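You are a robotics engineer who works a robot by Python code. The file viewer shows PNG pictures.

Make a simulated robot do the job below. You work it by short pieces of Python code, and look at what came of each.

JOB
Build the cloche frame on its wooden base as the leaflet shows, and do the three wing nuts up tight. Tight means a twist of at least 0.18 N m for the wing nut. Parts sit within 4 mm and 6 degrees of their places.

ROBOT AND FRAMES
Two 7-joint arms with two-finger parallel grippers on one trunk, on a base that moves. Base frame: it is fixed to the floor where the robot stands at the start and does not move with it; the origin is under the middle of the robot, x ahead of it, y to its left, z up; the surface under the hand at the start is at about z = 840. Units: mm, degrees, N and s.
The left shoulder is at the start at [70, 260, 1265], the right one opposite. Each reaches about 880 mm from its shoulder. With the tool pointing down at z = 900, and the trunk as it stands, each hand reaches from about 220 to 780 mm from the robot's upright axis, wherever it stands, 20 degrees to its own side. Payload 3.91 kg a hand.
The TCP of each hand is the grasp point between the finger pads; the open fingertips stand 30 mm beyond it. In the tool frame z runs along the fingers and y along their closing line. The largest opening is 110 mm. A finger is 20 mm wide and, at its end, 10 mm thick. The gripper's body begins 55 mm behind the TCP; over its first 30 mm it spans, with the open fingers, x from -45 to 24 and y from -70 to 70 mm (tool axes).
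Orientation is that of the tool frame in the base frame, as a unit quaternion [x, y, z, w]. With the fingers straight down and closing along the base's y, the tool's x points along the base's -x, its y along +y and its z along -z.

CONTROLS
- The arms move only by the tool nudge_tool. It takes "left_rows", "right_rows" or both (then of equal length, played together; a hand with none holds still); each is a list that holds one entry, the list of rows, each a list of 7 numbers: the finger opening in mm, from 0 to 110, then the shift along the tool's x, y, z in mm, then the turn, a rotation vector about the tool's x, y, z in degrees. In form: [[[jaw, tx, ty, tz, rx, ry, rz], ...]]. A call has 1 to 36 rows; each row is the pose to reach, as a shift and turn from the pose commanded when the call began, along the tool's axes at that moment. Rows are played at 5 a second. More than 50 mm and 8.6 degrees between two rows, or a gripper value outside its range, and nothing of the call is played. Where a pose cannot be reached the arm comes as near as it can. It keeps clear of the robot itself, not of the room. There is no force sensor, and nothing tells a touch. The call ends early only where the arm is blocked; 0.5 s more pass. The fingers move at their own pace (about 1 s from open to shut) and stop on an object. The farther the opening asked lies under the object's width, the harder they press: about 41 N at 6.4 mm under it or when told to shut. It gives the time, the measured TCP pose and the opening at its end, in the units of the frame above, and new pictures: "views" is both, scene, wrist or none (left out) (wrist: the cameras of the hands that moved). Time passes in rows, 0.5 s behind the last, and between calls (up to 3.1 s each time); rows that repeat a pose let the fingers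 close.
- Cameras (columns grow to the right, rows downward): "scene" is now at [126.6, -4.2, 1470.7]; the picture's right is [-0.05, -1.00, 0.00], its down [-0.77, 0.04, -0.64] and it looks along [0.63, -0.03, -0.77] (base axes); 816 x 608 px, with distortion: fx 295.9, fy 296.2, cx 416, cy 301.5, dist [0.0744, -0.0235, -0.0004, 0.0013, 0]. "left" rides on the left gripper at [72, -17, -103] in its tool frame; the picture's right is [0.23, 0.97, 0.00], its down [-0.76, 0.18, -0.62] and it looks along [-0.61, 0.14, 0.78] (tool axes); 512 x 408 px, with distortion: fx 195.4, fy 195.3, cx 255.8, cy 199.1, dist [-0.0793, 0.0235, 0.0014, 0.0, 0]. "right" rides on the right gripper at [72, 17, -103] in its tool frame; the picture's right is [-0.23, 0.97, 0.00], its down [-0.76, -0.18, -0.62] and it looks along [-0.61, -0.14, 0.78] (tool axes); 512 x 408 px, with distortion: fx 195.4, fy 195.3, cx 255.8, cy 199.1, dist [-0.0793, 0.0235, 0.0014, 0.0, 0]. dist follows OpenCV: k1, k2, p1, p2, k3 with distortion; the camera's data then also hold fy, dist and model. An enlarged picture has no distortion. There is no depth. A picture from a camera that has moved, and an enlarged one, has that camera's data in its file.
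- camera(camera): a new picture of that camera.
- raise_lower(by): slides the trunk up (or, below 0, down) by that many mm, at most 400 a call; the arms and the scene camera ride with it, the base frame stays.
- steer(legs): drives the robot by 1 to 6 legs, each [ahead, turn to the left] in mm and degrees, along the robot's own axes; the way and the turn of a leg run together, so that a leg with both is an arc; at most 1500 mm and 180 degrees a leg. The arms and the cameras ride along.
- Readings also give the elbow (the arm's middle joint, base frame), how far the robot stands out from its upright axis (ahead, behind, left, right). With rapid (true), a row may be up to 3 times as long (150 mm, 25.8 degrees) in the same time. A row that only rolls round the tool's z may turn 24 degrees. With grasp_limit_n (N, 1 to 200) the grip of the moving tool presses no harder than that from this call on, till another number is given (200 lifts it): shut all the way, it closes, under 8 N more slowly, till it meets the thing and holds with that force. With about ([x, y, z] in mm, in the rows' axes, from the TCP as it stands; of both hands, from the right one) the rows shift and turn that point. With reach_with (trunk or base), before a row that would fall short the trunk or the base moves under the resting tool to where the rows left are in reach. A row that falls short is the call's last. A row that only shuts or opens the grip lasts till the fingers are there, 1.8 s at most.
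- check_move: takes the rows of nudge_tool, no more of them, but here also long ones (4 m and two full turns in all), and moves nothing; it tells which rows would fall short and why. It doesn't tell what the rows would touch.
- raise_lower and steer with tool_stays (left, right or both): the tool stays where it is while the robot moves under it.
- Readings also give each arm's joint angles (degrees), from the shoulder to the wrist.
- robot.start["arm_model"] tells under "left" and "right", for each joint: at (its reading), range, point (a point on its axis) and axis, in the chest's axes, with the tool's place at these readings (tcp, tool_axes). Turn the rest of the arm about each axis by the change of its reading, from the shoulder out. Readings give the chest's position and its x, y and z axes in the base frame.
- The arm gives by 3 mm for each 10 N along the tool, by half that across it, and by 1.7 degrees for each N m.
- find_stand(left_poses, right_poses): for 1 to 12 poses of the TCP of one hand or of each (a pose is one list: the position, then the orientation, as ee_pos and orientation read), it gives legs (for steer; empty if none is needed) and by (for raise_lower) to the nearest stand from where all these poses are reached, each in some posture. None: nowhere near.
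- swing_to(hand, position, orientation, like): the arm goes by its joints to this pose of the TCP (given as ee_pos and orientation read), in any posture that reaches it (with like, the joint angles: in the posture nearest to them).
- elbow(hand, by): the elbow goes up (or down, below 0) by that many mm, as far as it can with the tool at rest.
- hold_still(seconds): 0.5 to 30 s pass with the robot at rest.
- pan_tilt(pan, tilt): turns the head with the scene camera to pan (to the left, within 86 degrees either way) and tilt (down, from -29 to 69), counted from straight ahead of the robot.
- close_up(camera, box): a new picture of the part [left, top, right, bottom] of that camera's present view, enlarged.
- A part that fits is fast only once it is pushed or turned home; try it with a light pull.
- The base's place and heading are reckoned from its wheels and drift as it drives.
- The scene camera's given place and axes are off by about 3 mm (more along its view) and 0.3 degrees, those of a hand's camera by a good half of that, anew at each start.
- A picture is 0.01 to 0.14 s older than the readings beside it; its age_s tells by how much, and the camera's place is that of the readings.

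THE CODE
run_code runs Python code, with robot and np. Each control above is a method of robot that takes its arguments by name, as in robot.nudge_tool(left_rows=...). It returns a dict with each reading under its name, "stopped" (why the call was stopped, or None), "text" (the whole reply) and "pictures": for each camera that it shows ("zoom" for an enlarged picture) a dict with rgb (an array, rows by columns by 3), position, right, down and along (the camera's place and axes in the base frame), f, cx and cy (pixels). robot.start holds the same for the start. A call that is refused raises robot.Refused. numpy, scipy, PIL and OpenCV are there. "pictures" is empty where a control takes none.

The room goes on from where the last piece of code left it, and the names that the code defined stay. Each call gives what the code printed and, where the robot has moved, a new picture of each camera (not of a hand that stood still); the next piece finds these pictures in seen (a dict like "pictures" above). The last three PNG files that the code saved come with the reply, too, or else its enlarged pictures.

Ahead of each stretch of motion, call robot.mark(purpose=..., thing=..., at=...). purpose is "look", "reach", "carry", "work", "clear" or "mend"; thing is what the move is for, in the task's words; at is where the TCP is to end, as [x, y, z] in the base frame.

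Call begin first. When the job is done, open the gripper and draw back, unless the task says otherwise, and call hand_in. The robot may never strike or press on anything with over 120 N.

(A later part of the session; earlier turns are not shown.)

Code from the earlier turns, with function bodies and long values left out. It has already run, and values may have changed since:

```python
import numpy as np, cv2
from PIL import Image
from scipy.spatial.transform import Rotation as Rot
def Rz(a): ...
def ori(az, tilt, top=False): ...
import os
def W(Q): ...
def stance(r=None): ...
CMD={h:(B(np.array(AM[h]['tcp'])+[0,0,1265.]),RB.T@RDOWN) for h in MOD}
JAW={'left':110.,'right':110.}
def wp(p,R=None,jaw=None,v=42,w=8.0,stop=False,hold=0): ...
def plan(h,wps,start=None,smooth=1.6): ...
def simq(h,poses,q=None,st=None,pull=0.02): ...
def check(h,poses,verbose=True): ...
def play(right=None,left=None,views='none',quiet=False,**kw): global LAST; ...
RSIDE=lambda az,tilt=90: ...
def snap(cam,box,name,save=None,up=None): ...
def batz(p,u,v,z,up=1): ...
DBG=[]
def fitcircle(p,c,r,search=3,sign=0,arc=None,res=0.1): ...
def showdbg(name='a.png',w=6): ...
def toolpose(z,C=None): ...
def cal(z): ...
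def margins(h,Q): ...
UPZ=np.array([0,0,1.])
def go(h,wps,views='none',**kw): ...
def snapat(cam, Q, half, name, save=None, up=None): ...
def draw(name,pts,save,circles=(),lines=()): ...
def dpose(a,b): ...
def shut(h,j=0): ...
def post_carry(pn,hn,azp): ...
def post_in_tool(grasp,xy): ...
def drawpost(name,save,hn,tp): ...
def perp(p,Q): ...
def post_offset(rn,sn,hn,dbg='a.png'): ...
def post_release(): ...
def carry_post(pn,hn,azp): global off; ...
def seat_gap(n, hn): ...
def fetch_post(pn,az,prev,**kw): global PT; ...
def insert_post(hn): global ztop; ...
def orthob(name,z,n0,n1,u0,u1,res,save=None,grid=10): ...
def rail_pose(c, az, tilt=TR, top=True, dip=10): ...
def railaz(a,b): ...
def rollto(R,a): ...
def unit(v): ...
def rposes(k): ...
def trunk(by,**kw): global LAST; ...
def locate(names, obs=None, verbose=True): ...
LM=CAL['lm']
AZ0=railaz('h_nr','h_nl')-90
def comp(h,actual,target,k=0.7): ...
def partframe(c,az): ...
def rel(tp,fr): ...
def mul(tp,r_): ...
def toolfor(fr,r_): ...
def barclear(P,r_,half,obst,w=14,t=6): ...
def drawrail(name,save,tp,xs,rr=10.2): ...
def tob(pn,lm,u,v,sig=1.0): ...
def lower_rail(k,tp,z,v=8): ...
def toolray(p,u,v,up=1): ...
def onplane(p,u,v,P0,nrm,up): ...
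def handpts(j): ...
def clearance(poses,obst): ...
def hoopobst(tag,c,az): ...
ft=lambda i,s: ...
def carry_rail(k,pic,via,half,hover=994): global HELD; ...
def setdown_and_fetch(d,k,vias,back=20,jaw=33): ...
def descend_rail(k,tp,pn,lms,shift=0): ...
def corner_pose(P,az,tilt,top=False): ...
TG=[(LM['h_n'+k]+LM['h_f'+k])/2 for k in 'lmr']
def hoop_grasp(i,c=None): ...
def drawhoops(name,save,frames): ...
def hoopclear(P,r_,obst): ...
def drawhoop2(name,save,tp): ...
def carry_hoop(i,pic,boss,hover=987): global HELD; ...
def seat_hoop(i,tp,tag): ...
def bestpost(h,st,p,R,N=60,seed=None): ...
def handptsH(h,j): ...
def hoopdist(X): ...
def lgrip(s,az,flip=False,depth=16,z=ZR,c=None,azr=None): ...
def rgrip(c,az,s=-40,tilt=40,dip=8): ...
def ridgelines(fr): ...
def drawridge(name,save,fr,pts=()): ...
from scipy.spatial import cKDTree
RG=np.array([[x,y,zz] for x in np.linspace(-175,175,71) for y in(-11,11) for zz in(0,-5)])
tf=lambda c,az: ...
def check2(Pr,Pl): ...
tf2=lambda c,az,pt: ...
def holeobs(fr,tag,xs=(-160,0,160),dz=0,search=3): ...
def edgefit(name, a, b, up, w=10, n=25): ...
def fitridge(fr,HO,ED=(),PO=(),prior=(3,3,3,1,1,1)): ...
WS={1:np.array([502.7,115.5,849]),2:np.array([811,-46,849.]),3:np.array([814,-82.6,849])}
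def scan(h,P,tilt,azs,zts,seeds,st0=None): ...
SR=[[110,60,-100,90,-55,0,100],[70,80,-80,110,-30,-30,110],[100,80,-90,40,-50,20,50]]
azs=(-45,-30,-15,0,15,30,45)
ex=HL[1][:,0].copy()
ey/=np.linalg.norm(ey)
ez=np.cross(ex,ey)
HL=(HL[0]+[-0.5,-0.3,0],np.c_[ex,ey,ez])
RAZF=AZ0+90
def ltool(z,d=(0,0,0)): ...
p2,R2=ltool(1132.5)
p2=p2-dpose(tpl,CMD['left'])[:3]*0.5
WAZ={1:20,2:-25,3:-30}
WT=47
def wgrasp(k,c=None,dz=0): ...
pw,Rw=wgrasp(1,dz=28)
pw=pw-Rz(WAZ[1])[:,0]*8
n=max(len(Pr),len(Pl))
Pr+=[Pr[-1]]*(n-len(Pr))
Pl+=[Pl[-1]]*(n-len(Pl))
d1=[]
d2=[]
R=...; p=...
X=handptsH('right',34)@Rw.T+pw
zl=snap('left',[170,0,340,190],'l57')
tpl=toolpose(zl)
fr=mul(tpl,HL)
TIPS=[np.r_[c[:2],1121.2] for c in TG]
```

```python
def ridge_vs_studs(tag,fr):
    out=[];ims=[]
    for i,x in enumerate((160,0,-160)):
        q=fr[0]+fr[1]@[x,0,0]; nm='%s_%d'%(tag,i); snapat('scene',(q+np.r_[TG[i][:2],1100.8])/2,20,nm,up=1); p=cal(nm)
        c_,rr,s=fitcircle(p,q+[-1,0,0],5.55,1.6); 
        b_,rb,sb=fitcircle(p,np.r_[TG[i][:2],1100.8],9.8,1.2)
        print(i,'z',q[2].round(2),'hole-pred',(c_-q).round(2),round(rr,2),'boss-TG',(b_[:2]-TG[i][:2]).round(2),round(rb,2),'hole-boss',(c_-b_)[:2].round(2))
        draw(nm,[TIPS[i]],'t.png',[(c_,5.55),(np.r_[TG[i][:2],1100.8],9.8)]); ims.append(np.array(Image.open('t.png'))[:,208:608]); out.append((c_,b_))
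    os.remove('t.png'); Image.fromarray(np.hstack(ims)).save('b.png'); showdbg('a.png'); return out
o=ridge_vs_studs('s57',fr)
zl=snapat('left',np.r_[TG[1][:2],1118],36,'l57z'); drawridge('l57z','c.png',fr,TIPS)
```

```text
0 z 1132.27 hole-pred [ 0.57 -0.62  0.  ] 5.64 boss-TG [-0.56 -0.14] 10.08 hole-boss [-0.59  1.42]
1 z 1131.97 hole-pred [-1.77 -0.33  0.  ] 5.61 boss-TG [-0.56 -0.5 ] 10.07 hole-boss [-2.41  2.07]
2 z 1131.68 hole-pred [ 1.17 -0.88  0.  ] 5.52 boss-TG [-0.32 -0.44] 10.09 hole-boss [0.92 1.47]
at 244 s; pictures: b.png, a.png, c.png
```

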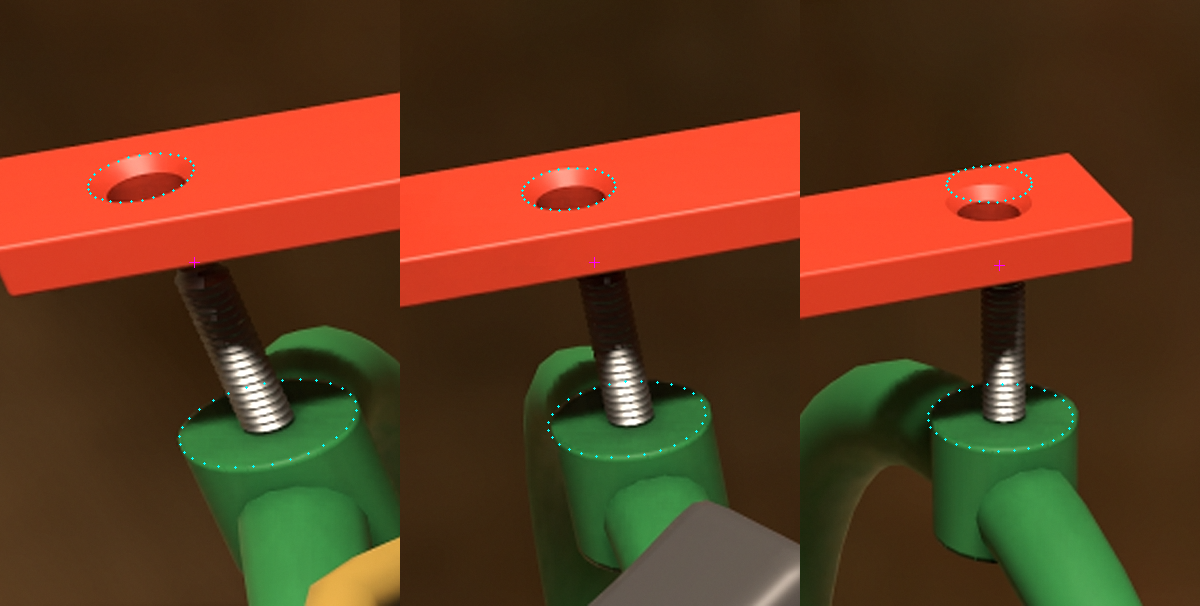

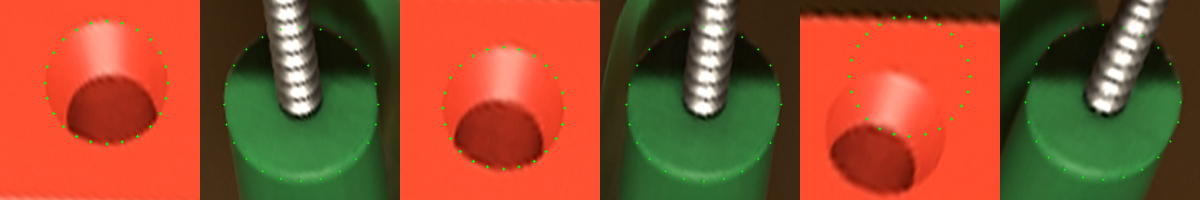

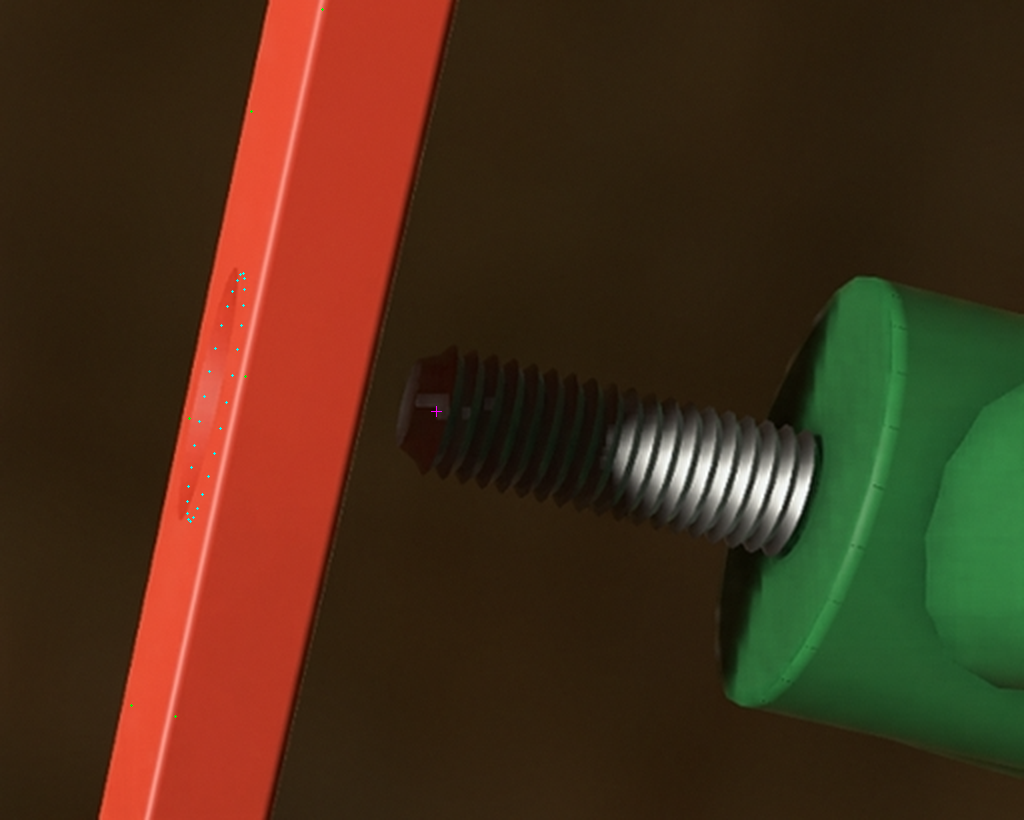

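```python
act=(np.r_[TG[1][:2],1131.0]+[-0.3,1.7,0], Rot.from_rotvec(np.radians([0.48,0,0.2])).as_matrix()@Rz(RAZF))
print([ (act[0]+act[1]@[x,0,0]).round(2) for x in(160,0,-160)])
def move_part(h,act,tgt):
    A=tgt[1]@act[1].T; p,R=CMD[h]; return A@(p-act[0])+tgt[0],A@R
p,R=move_part('left',act,partframe(np.r_[TG[1][:2],1127.6],RAZF)); print(dpose((p,R),CMD['left']))
go('left',[wp(p,R,v=2.5)])
zl=snapat('left',np.r_[TG[1][:2],1118],36,'l58'); tpl2=toolpose(zl); print(dpose(tpl2,tpl))
fr=partframe(np.r_[TG[1][:2],1127.6],RAZF)
o=ridge_vs_studs('s58',fr); drawridge('l58','c.png',mul(tpl2,HL),TIPS)
```

```text
[array([ 757.97,  753.31, 1132.34]), array([ 755.44,  593.34, 1131.  ]), array([ 752.91,  433.36, 1129.66])]
[ 0.46 -1.66 -3.78 -0.48 -0.   -0.2 ]
left t 246.1 at [ 743.23  639.15 1126.8 ] meas-cmd [0.76 1.67 0.66] [0.1  0.24 0.42] open 4.8 
   q [ 71.8   0.2 -79.1  88.6  16.1 -53.5 148.1] shelf 98 trunk 1177.3 stopped None
[ 0.65 -1.63 -2.24 -0.45  0.2  -0.02]
0 z 1127.6 hole-pred [-2.98 -1.04  0.  ] 5.75 boss-TG [-0.59  0.11] 10.05 hole-boss [-2.33 -1.16]
1 z 1127.6 hole-pred [-2.83 -0.    0.  ] 5.64 boss-TG [-0.43 -0.19] 10.06 hole-boss [-2.41  0.19]
2 z 1127.6 hole-pred [-2.62  0.53  0.  ] 5.6 boss-TG [-0.02 -0.17] 10.11 hole-boss [-2.55  0.71]
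at 246 s; pictures: scene, b.png, a.png, c.png
```

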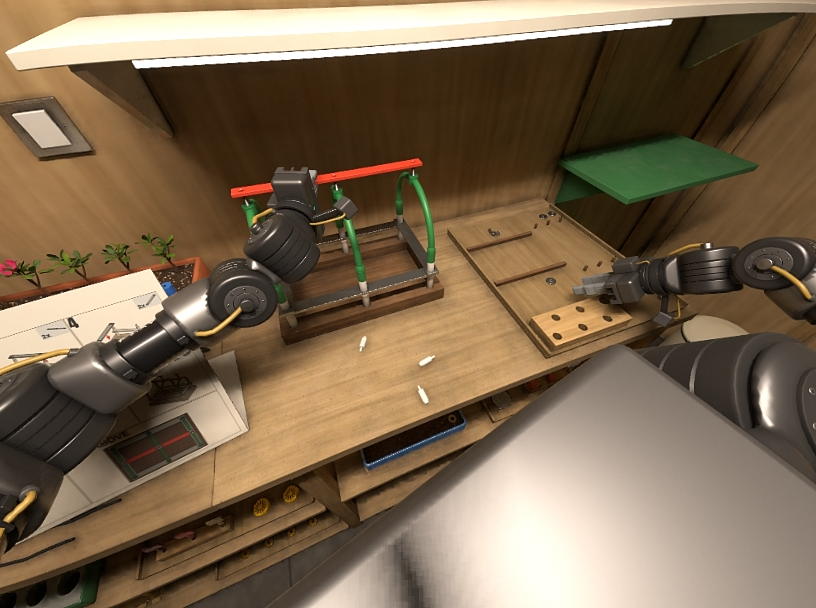

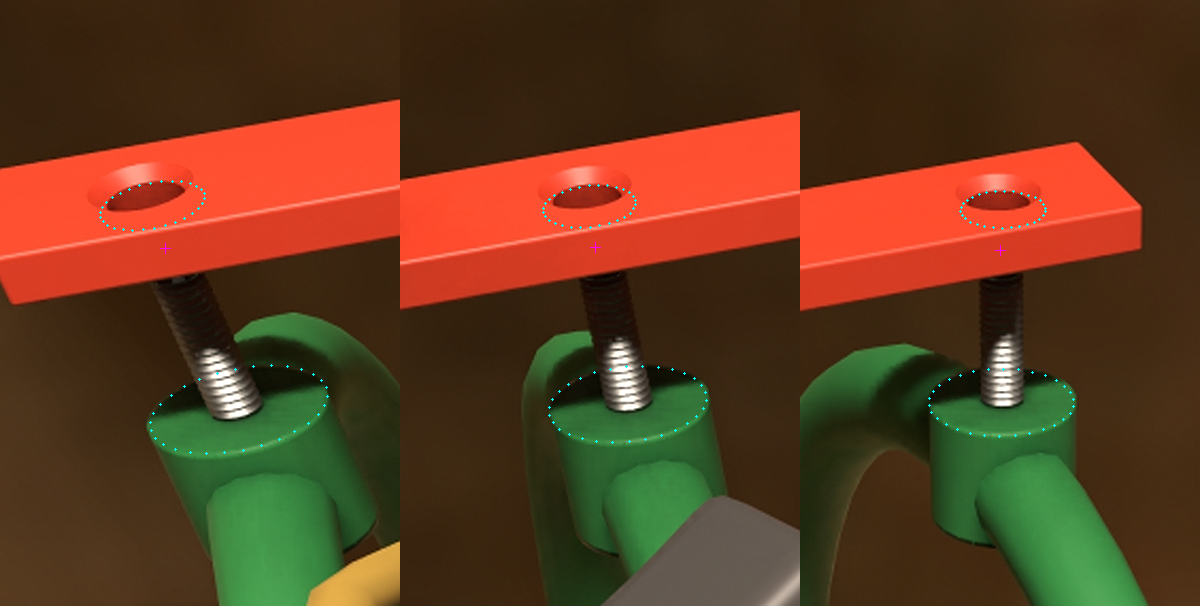

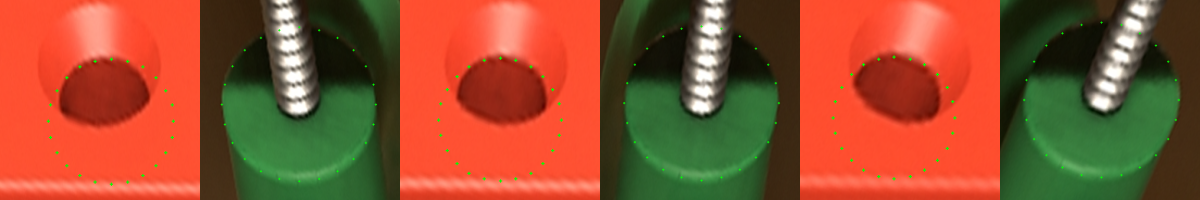

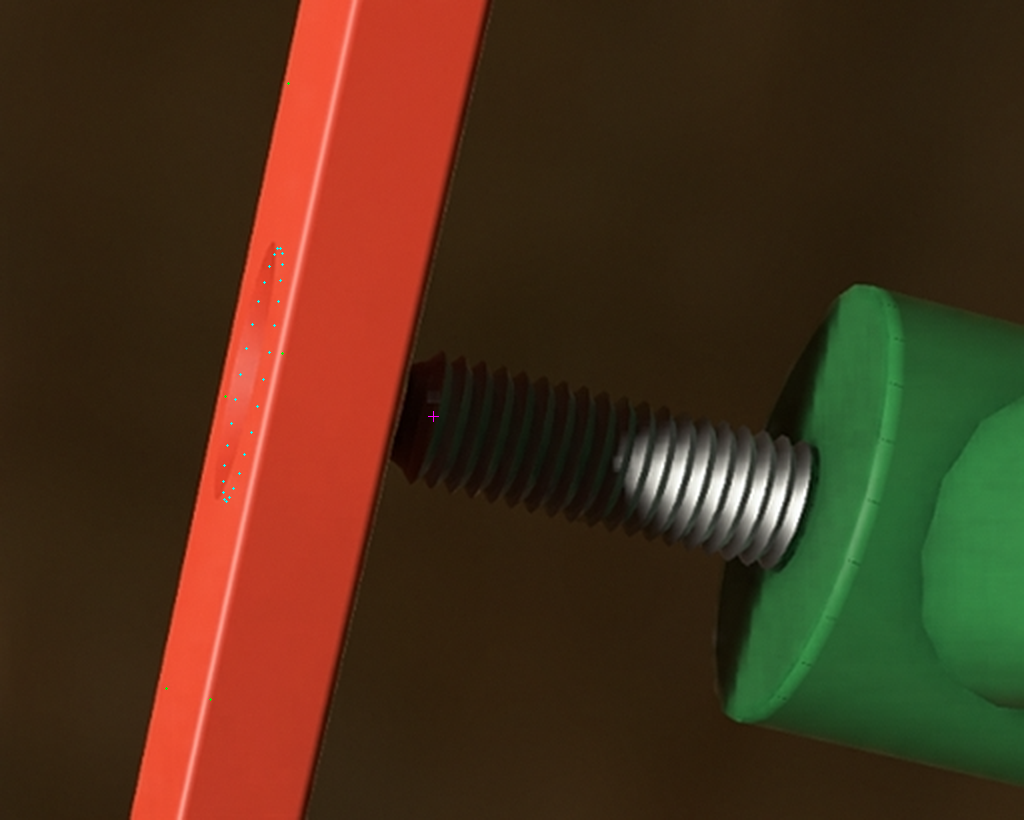

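```python
p,R=CMD['left']
go('left',[wp(p+[0.2,-0.3,-9],R,v=3)])
zl=snapat('left',np.r_[TG[1][:2],1114],36,'l59'); tpl3=toolpose(zl); print(dpose(tpl3,tpl2))
drawridge('l59','a.png',mul(tpl3,HL),TIPS)
snapat('scene',np.r_[TG[1][:2],1110],105,'s59','b.png')
```

```text
left t 247.5 at [ 743.13  638.04 1115.7 ] meas-cmd [ 0.46  0.86 -1.44] [0.1  0.24 0.42] open 4.8 
   q [ 71.1   0.1 -80.1  88.   17.7 -52.7 147.4] shelf 108 trunk 1177.3 stopped None
[  0.49  -0.41 -10.02  -0.    -0.01  -0.  ]
at 248 s; pictures: scene, left, a.png, b.png
```

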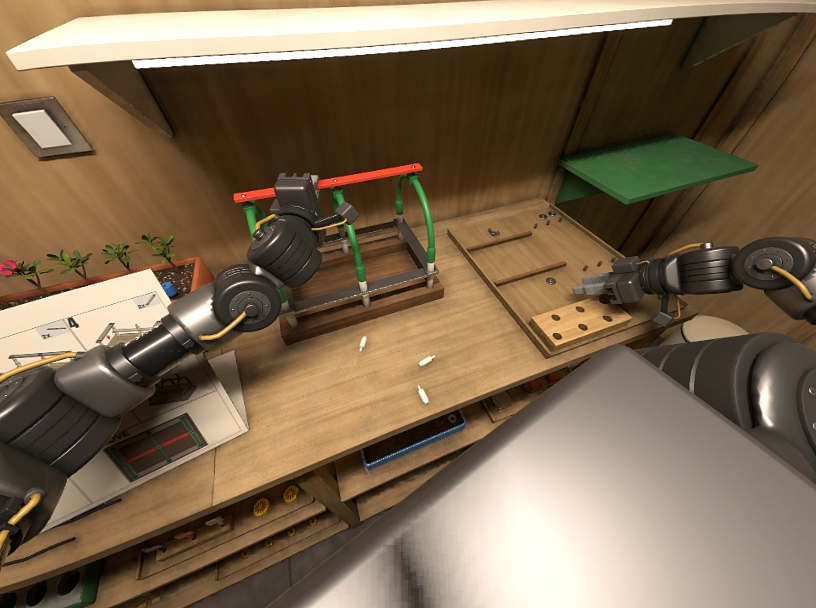

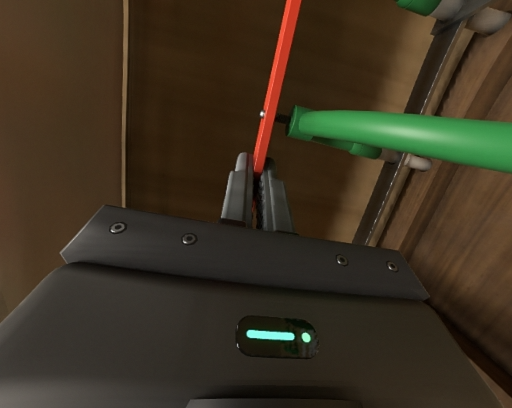

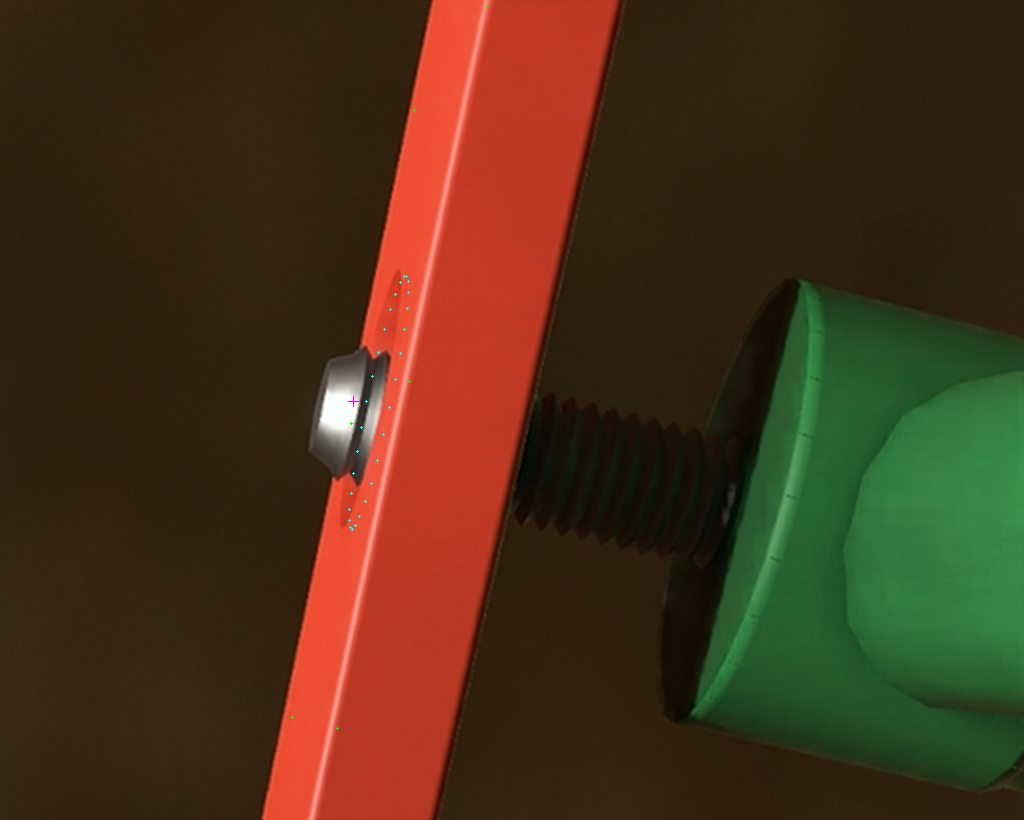

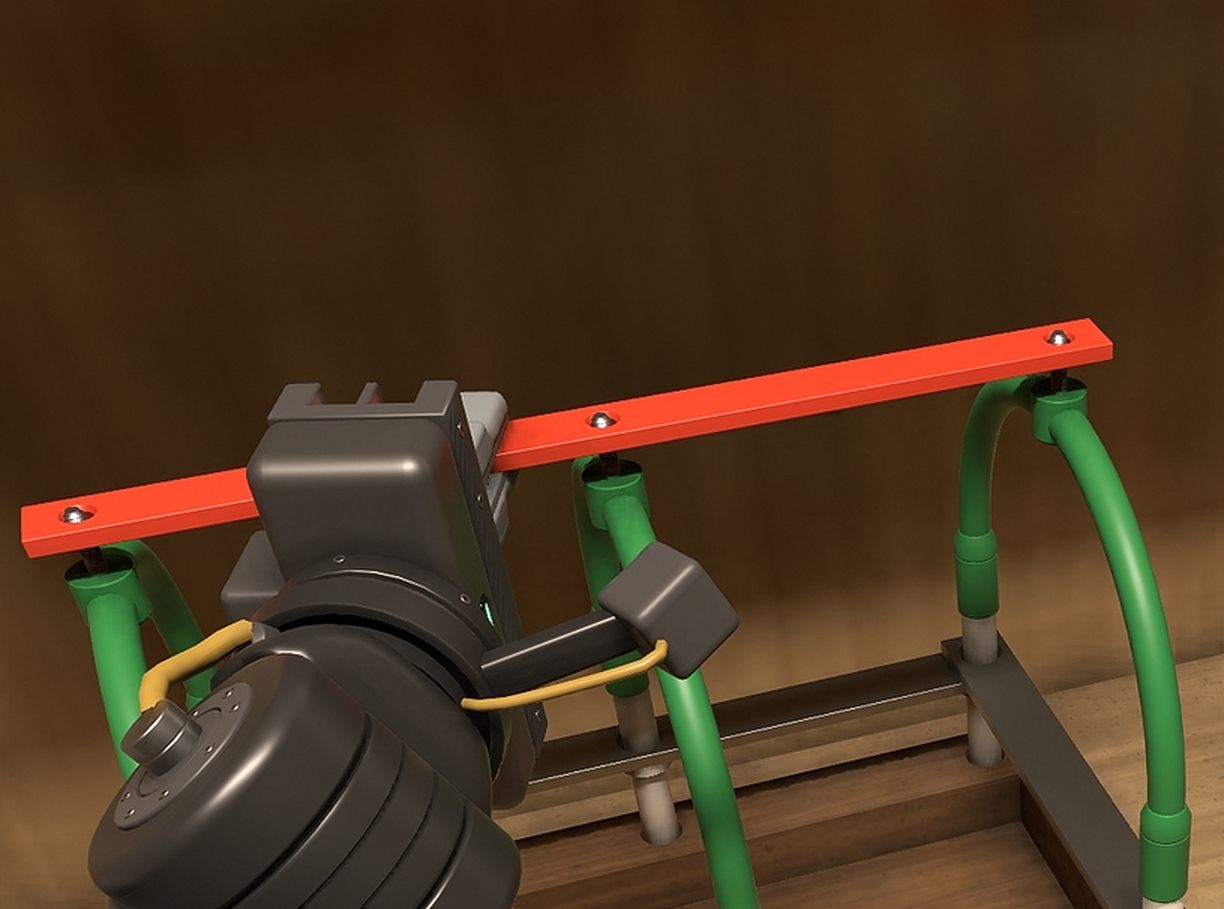

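```python
p,R=CMD['left']
go('left',[wp(p+[0,0.3,-13.6],R,v=5)])
zl=snapat('left',np.r_[TG[1][:2],1110],36,'l60'); tpl4=toolpose(zl); print(dpose(tpl4,tpl3))
drawridge('l60','a.png',mul(tpl4,HL),TIPS)
snapat('scene',np.r_[TG[1][:2],1110],105,'s60','b.png')
snapat('right',WS[1],50,'r60'); draw('r60',[],'c.png',[(WS[1]+UPZ*2,12),(WS[1]+UPZ*2,3.5)])
```

```text
left t 248.9 at [ 743.43  638.91 1104.7 ] meas-cmd [0.77 1.43 1.16] [0.04 0.18 0.24] open 4.8 
   q [ 70.1   0.1 -81.4  87.4  19.9 -51.6 146.4] shelf 121 trunk 1177.4 stopped None
[  0.15  -0.1  -11.95  -0.09  -0.05  -0.08]
at 249 s; pictures: scene, left, a.png, b.png, c.png
```

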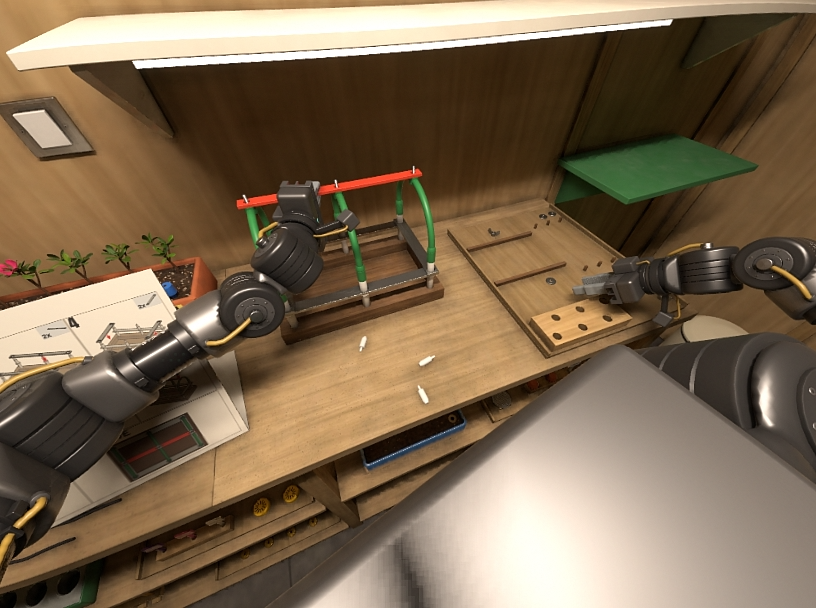

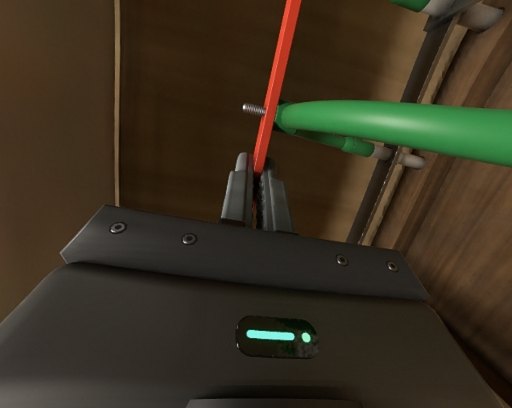

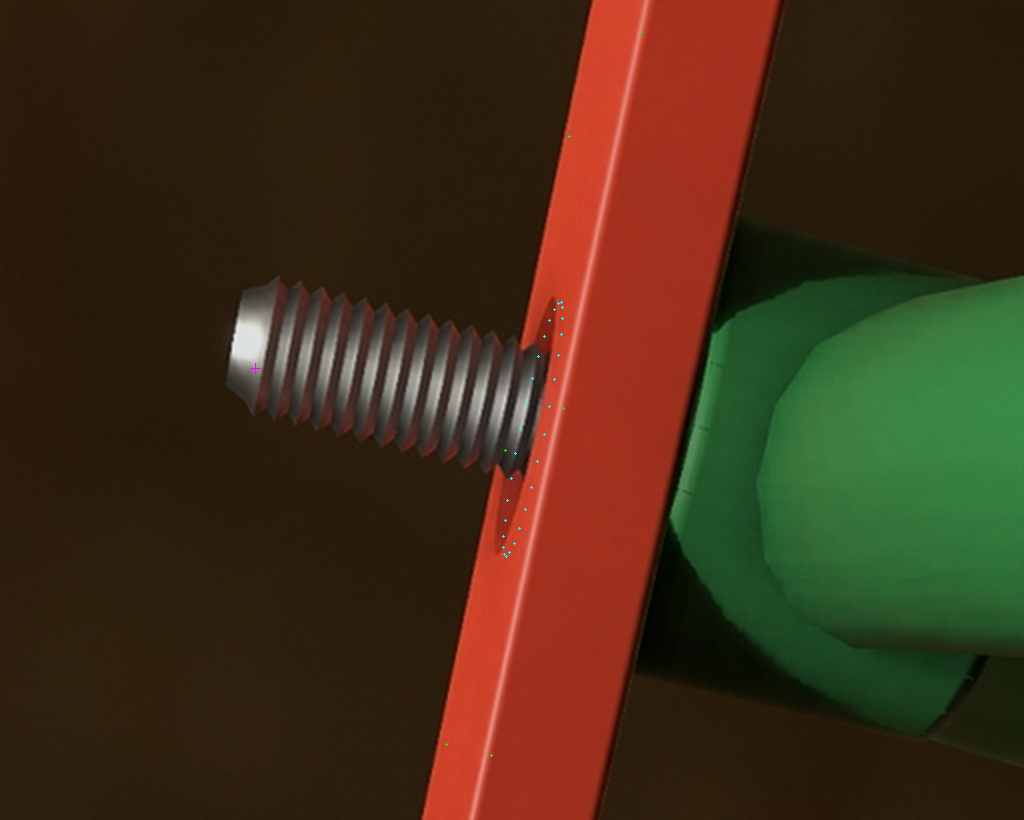

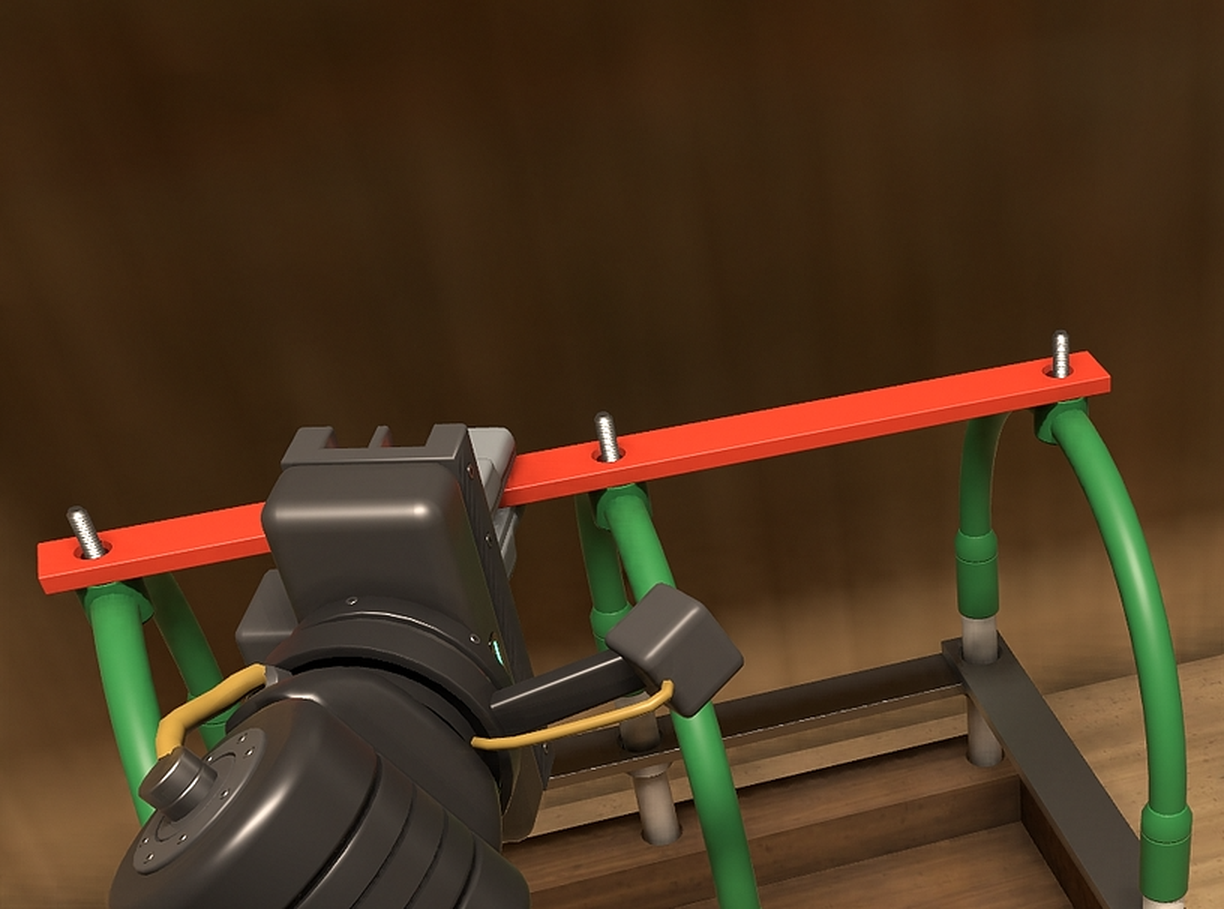

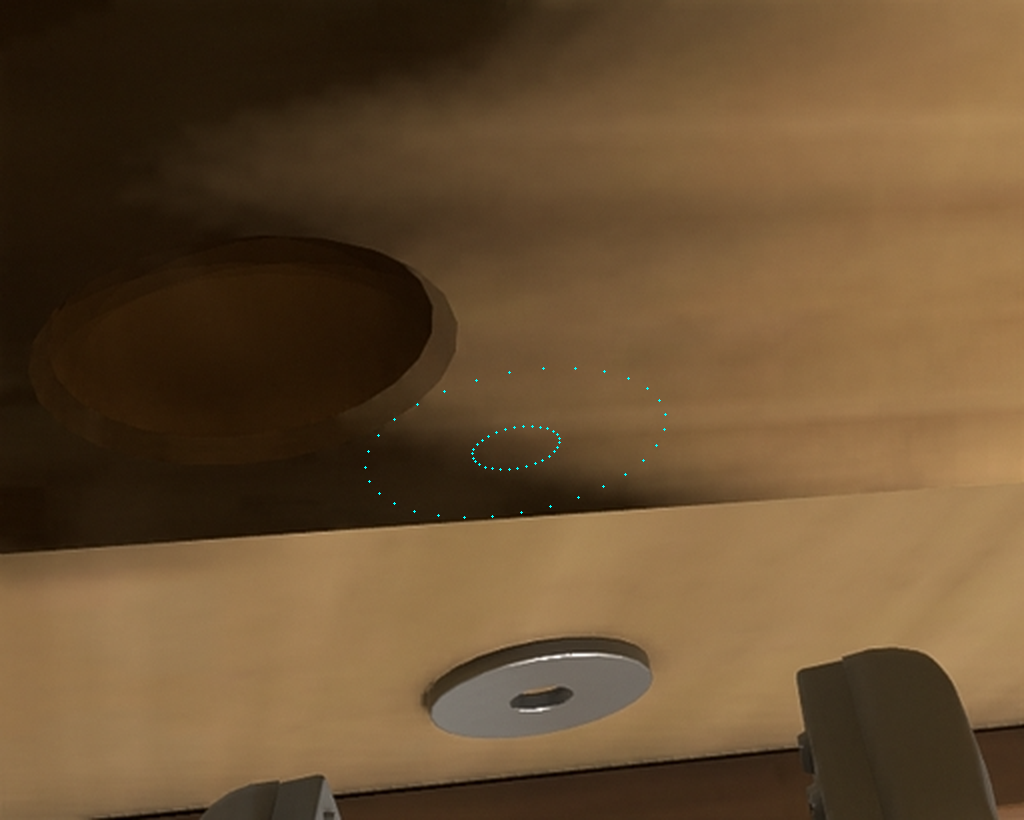

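```python
snapat('scene',[520,60,850],60,'s61'); 
print(batz(cal('r60'),541,694,851,2))
draw('s61',[WS[1],LM['nutB'],[417,-63,858]],'a.png')
orthob('s61',851,460,620,40,220,0.2,'b.png')
p1,R1=CMD['left']; p1=p1+UPZ*0.5
P1=[(p1,R1,20)]; JAW['left']=20
Rpk=RSIDE(-38,88)@Rz(180)
P=plan('left',[wp(p1-R1[:,2]*42,v=20),wp(p1-R1[:,2]*120+[0,10,35],v=38),wp([540,830,1185],Rpk),wp([490,1000,1200],Rpk)],start=(p1,R1),smooth=1.8); JAW['left']=0
Q,E,S=simq('left',P1+P); print(len(P),E.max().round(1),margins('left',Q).round(),S.min().round(),[hoopdist(handptsH('left',j)@R.T+p).min().round() for p,R,j in P],Q[-1].round()); cm=check('left',P1+P)
```

```text
[560.1 128.1 851. ]
15 29.2 [26. 23.  0.  1. 29. 46.  0.] 121.0 [np.float64(18.0), np.float64(24.0), np.float64(34.0), np.float64(49.0), np.float64(70.0), np.float64(74.0), np.float64(84.0), np.float64(106.0), np.float64(135.0), np.float64(165.0), np.float64(195.0), np.float64(226.0), np.float64(259.0), np.float64(287.0), np.float64(297.0)] [ 144.   75. -147.  140.   11.  -11.  172.]
left 16 rows | left hand would fall short: row 9, 11, 12, 13, 14, 15, 16 (row 9: joint 7 at its end (1 is at the shoulder); short by 12.0 mm and 1.0 degrees; another posture of the arm reaches the last pose; with reach_with the robot looks for a place from which the rows are in reach) | sim err 29.2 shelf min 121 at 0 q [ 144.   75. -147.  140.   11.  -11.  172.]
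at 249 s; pictures: scene, a.png, b.png
```

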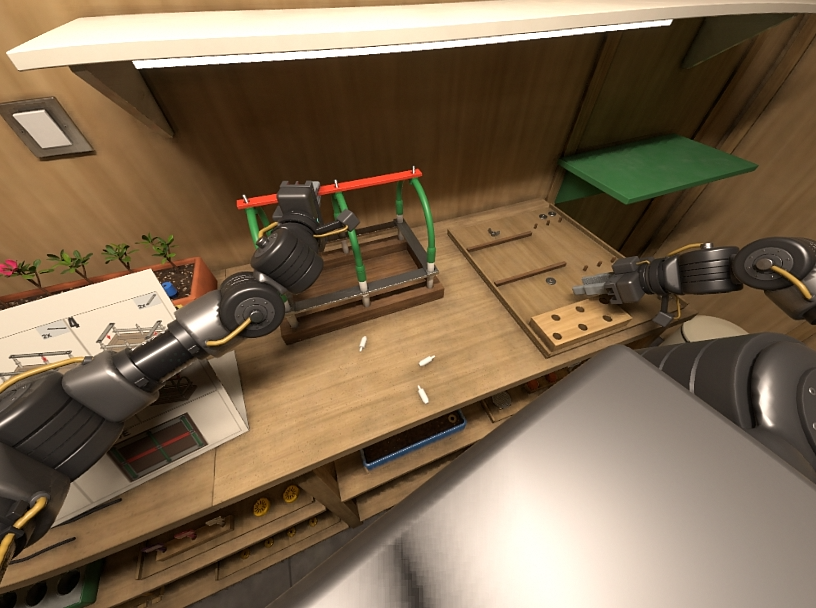

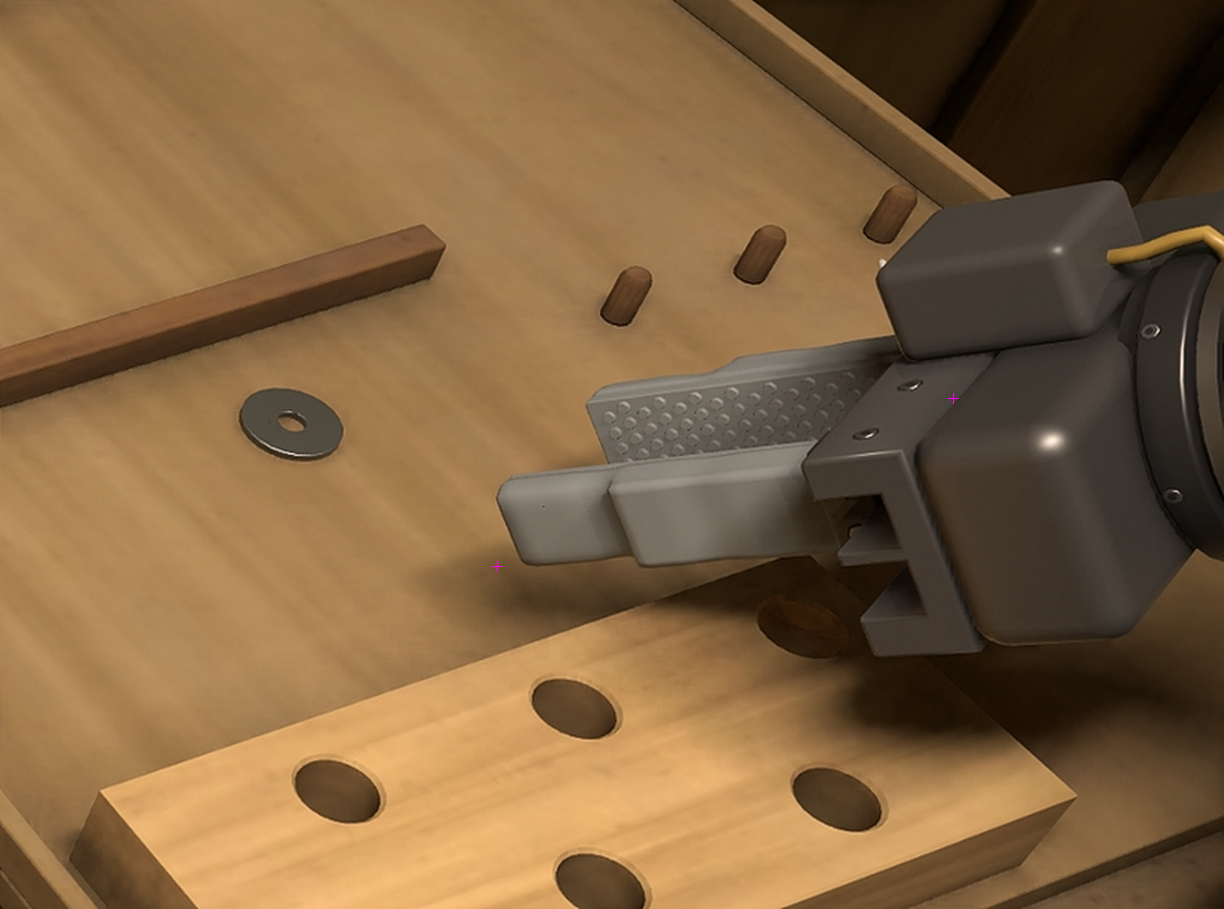

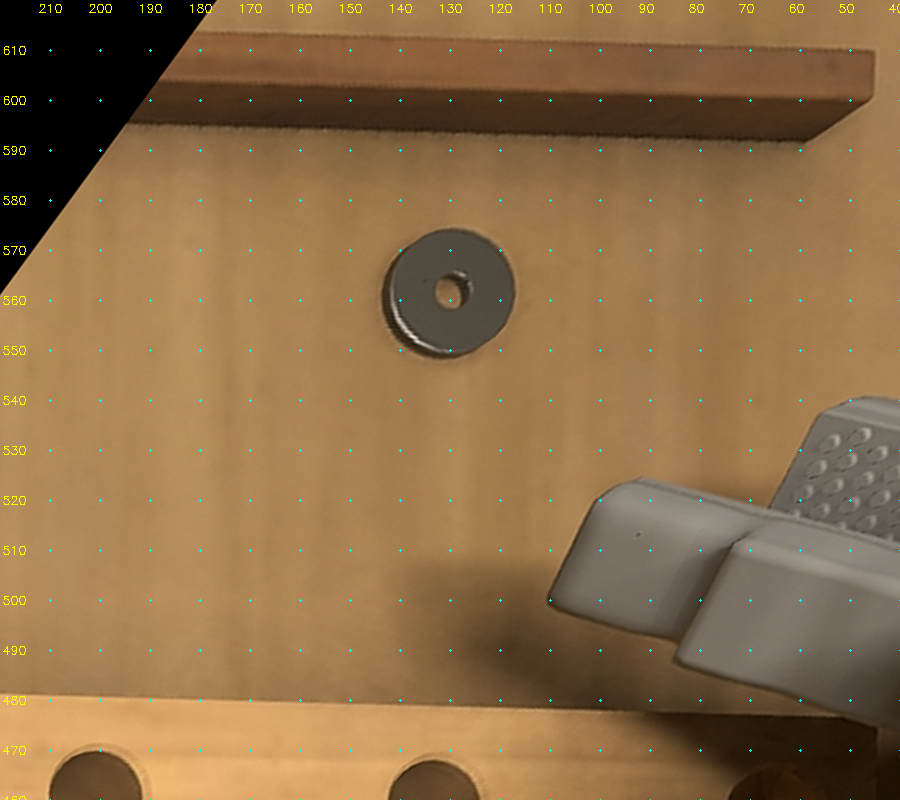

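```python
JAW['left']=20
P=plan('left',[wp(p1-R1[:,2]*42,v=20),wp(p1-R1[:,2]*110+[0,12,40],RSIDE(-28,88)@Rz(180+12),v=36),wp([555,830,1190],RSIDE(-45,84)@Rz(180+55)),wp([500,1010,1205],ori(-42,80))],start=(p1,R1),smooth=1.8); JAW['left']=0
Q,E,S=simq('left',P1+P); print(len(P),E.max().round(1),margins('left',Q).round(),S.min().round(),[int(hoopdist(handptsH('left',j)@R.T+p).min()) for p,R,j in P],Q[-1].round())
c_,rr,s=fitcircle(cal('s61'),[561.5,129.5,851],12.3,1.0); print(c_,rr); DBG.clear(); WS[1]=np.r_[(c_[:2]+[560.1,128.1])/2,849]
WAZ[1]=18
pw,Rw=wgrasp(1,dz=16); pw=pw-Rz(WAZ[1])[:,0]*4
p,R=CMD['right']; Pr=plan('right',[wp(pw+UPZ*6-Rz(18)[:,0]*6,Rw,34,v=16),wp(pw,Rw,34,v=8)]); Pr=[(p,R,34)]*(len(P)-len(Pr))+Pr
X=handptsH('right',34)@Rw.T+pw-UPZ*16; m_=(X[:,0]<478)&(X[:,0]>375)&(X[:,1]>60); print('over block',X[m_][:,2].min())
cm=check2([Pr[0]]+Pr,P1+P)
assert E.max()<2 and 'every' in cm['text']
```

```text
17 0.0 [86. 23. 65.  8. 54. 54. 25.] 115.0 [18, 24, 34, 45, 60, 71, 77, 87, 101, 119, 140, 166, 198, 233, 266, 293, 303] [ 82.  78. -61. 134. -27.   0. 104.]
[561.86 129.65 851.  ] 12.548616506949498
over block 870.0387352899953
every row is in reach
at 249 s; pictures: scene
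```

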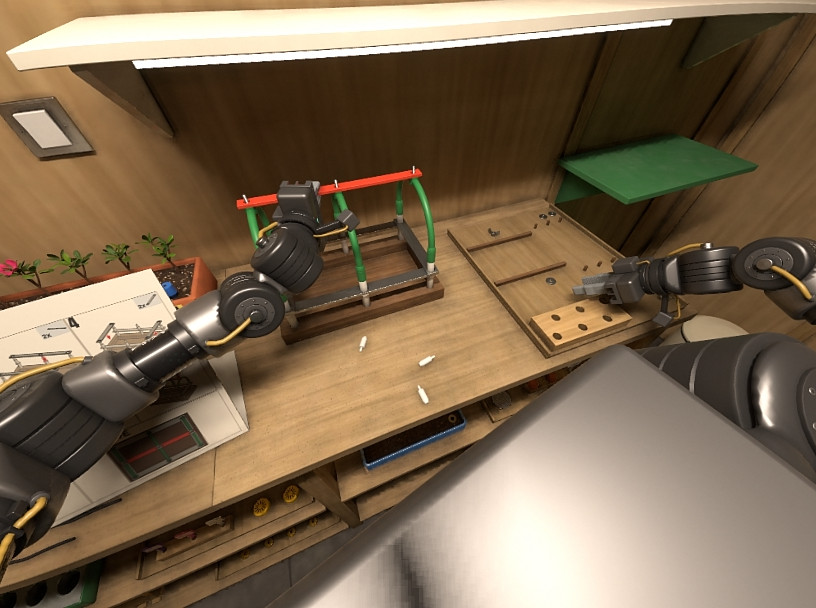

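```python
WAZ[1]=42
pw,Rw=wgrasp(1,dz=14); pw=pw-Rz(WAZ[1])[:,0]*3
p,R=CMD['right']; Pr=plan('right',[wp(pw+UPZ*12-Rz(42)[:,0]*4,Rw,35,v=16,w=5),wp(pw,Rw,35,v=7)]); Pr=[(p,R,34)]*(len(P)-len(Pr))+Pr
def blockclear(Ps):
    out=[]
    for p,R,j in Ps:
        X=handptsH('right',j)@R.T+p; out.append(np.linalg.norm(np.maximum(np.abs(X-[427,172,850])-[45,102,23],0),axis=1).min())
    return np.round(out)
print(blockclear(Pr+[(pw-UPZ*14,Rw,35)]))
cm=check2([Pr[0]]+Pr,P1+P); assert 'every' in cm['text'] and blockclear(Pr).min()>6
robot.mark(purpose='clear',thing='ridge',at=[float(x) for x in W(P[-1][0])])
play(left=P1); play(left=P,right=Pr)
z=snapat('right',WS[1]+UPZ*5,50,'r62'); draw('r62',[],'a.png',[(WS[1]+UPZ*2,12.4),(WS[1]+UPZ*2,3.5)]); print(dpose(toolpose(z),CMD['right']))
snapat('scene',WS[1]+UPZ*5,25,'s62'); draw('s62',[],'b.png',[(WS[1]+UPZ*2,12.4),(WS[1]+UPZ*2,3.5)])
snapat('scene',np.r_[TG[1][:2],1080],110,'s62b'); drawridge('s62b','c.png',partframe(np.r_[TG[1][:2],1105.8],RAZF),TIPS)
```

```text
[13. 13. 13. 13. 13. 13. 13. 13. 13. 15. 20. 24. 24. 26. 25. 20. 19. 13.]
every row is in reach
left t 249.6 at [ 743.42  640.3  1104.9 ] meas-cmd [0.76 2.82 0.86] [0.16 0.07 0.24] open 20.2 
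   q [ 70.1   0.1 -81.5  87.3  20.1 -51.5 146.3] shelf 121 trunk 1177.3 stopped None
right t 254.1 at [547.74 116.27 890.2 ] meas-cmd [ 0.22 -0.47 -0.57] [-0.02  0.06 -0.12] open 33.7 
   q [ 120.6  108.  -125.2   90.1  -51.1   25.2   47.5] shelf 299 trunk 1175.8 stopped None
left t 254.1 at [ 501.94 1009.55 1204.1 ] meas-cmd [ 1.94 -0.45 -0.9 ] [-0.29  0.15 -0.05] open 20.2 
   q [ 90.5  78.4 -70.7 134.  -24.5   0.6 104.1] shelf 195 trunk 1175.8 stopped None
[ 0.75  0.58  0.24  0.03  0.04 -0.12]
at 254 s; pictures: scene, right, left, a.png, b.png, c.png
```

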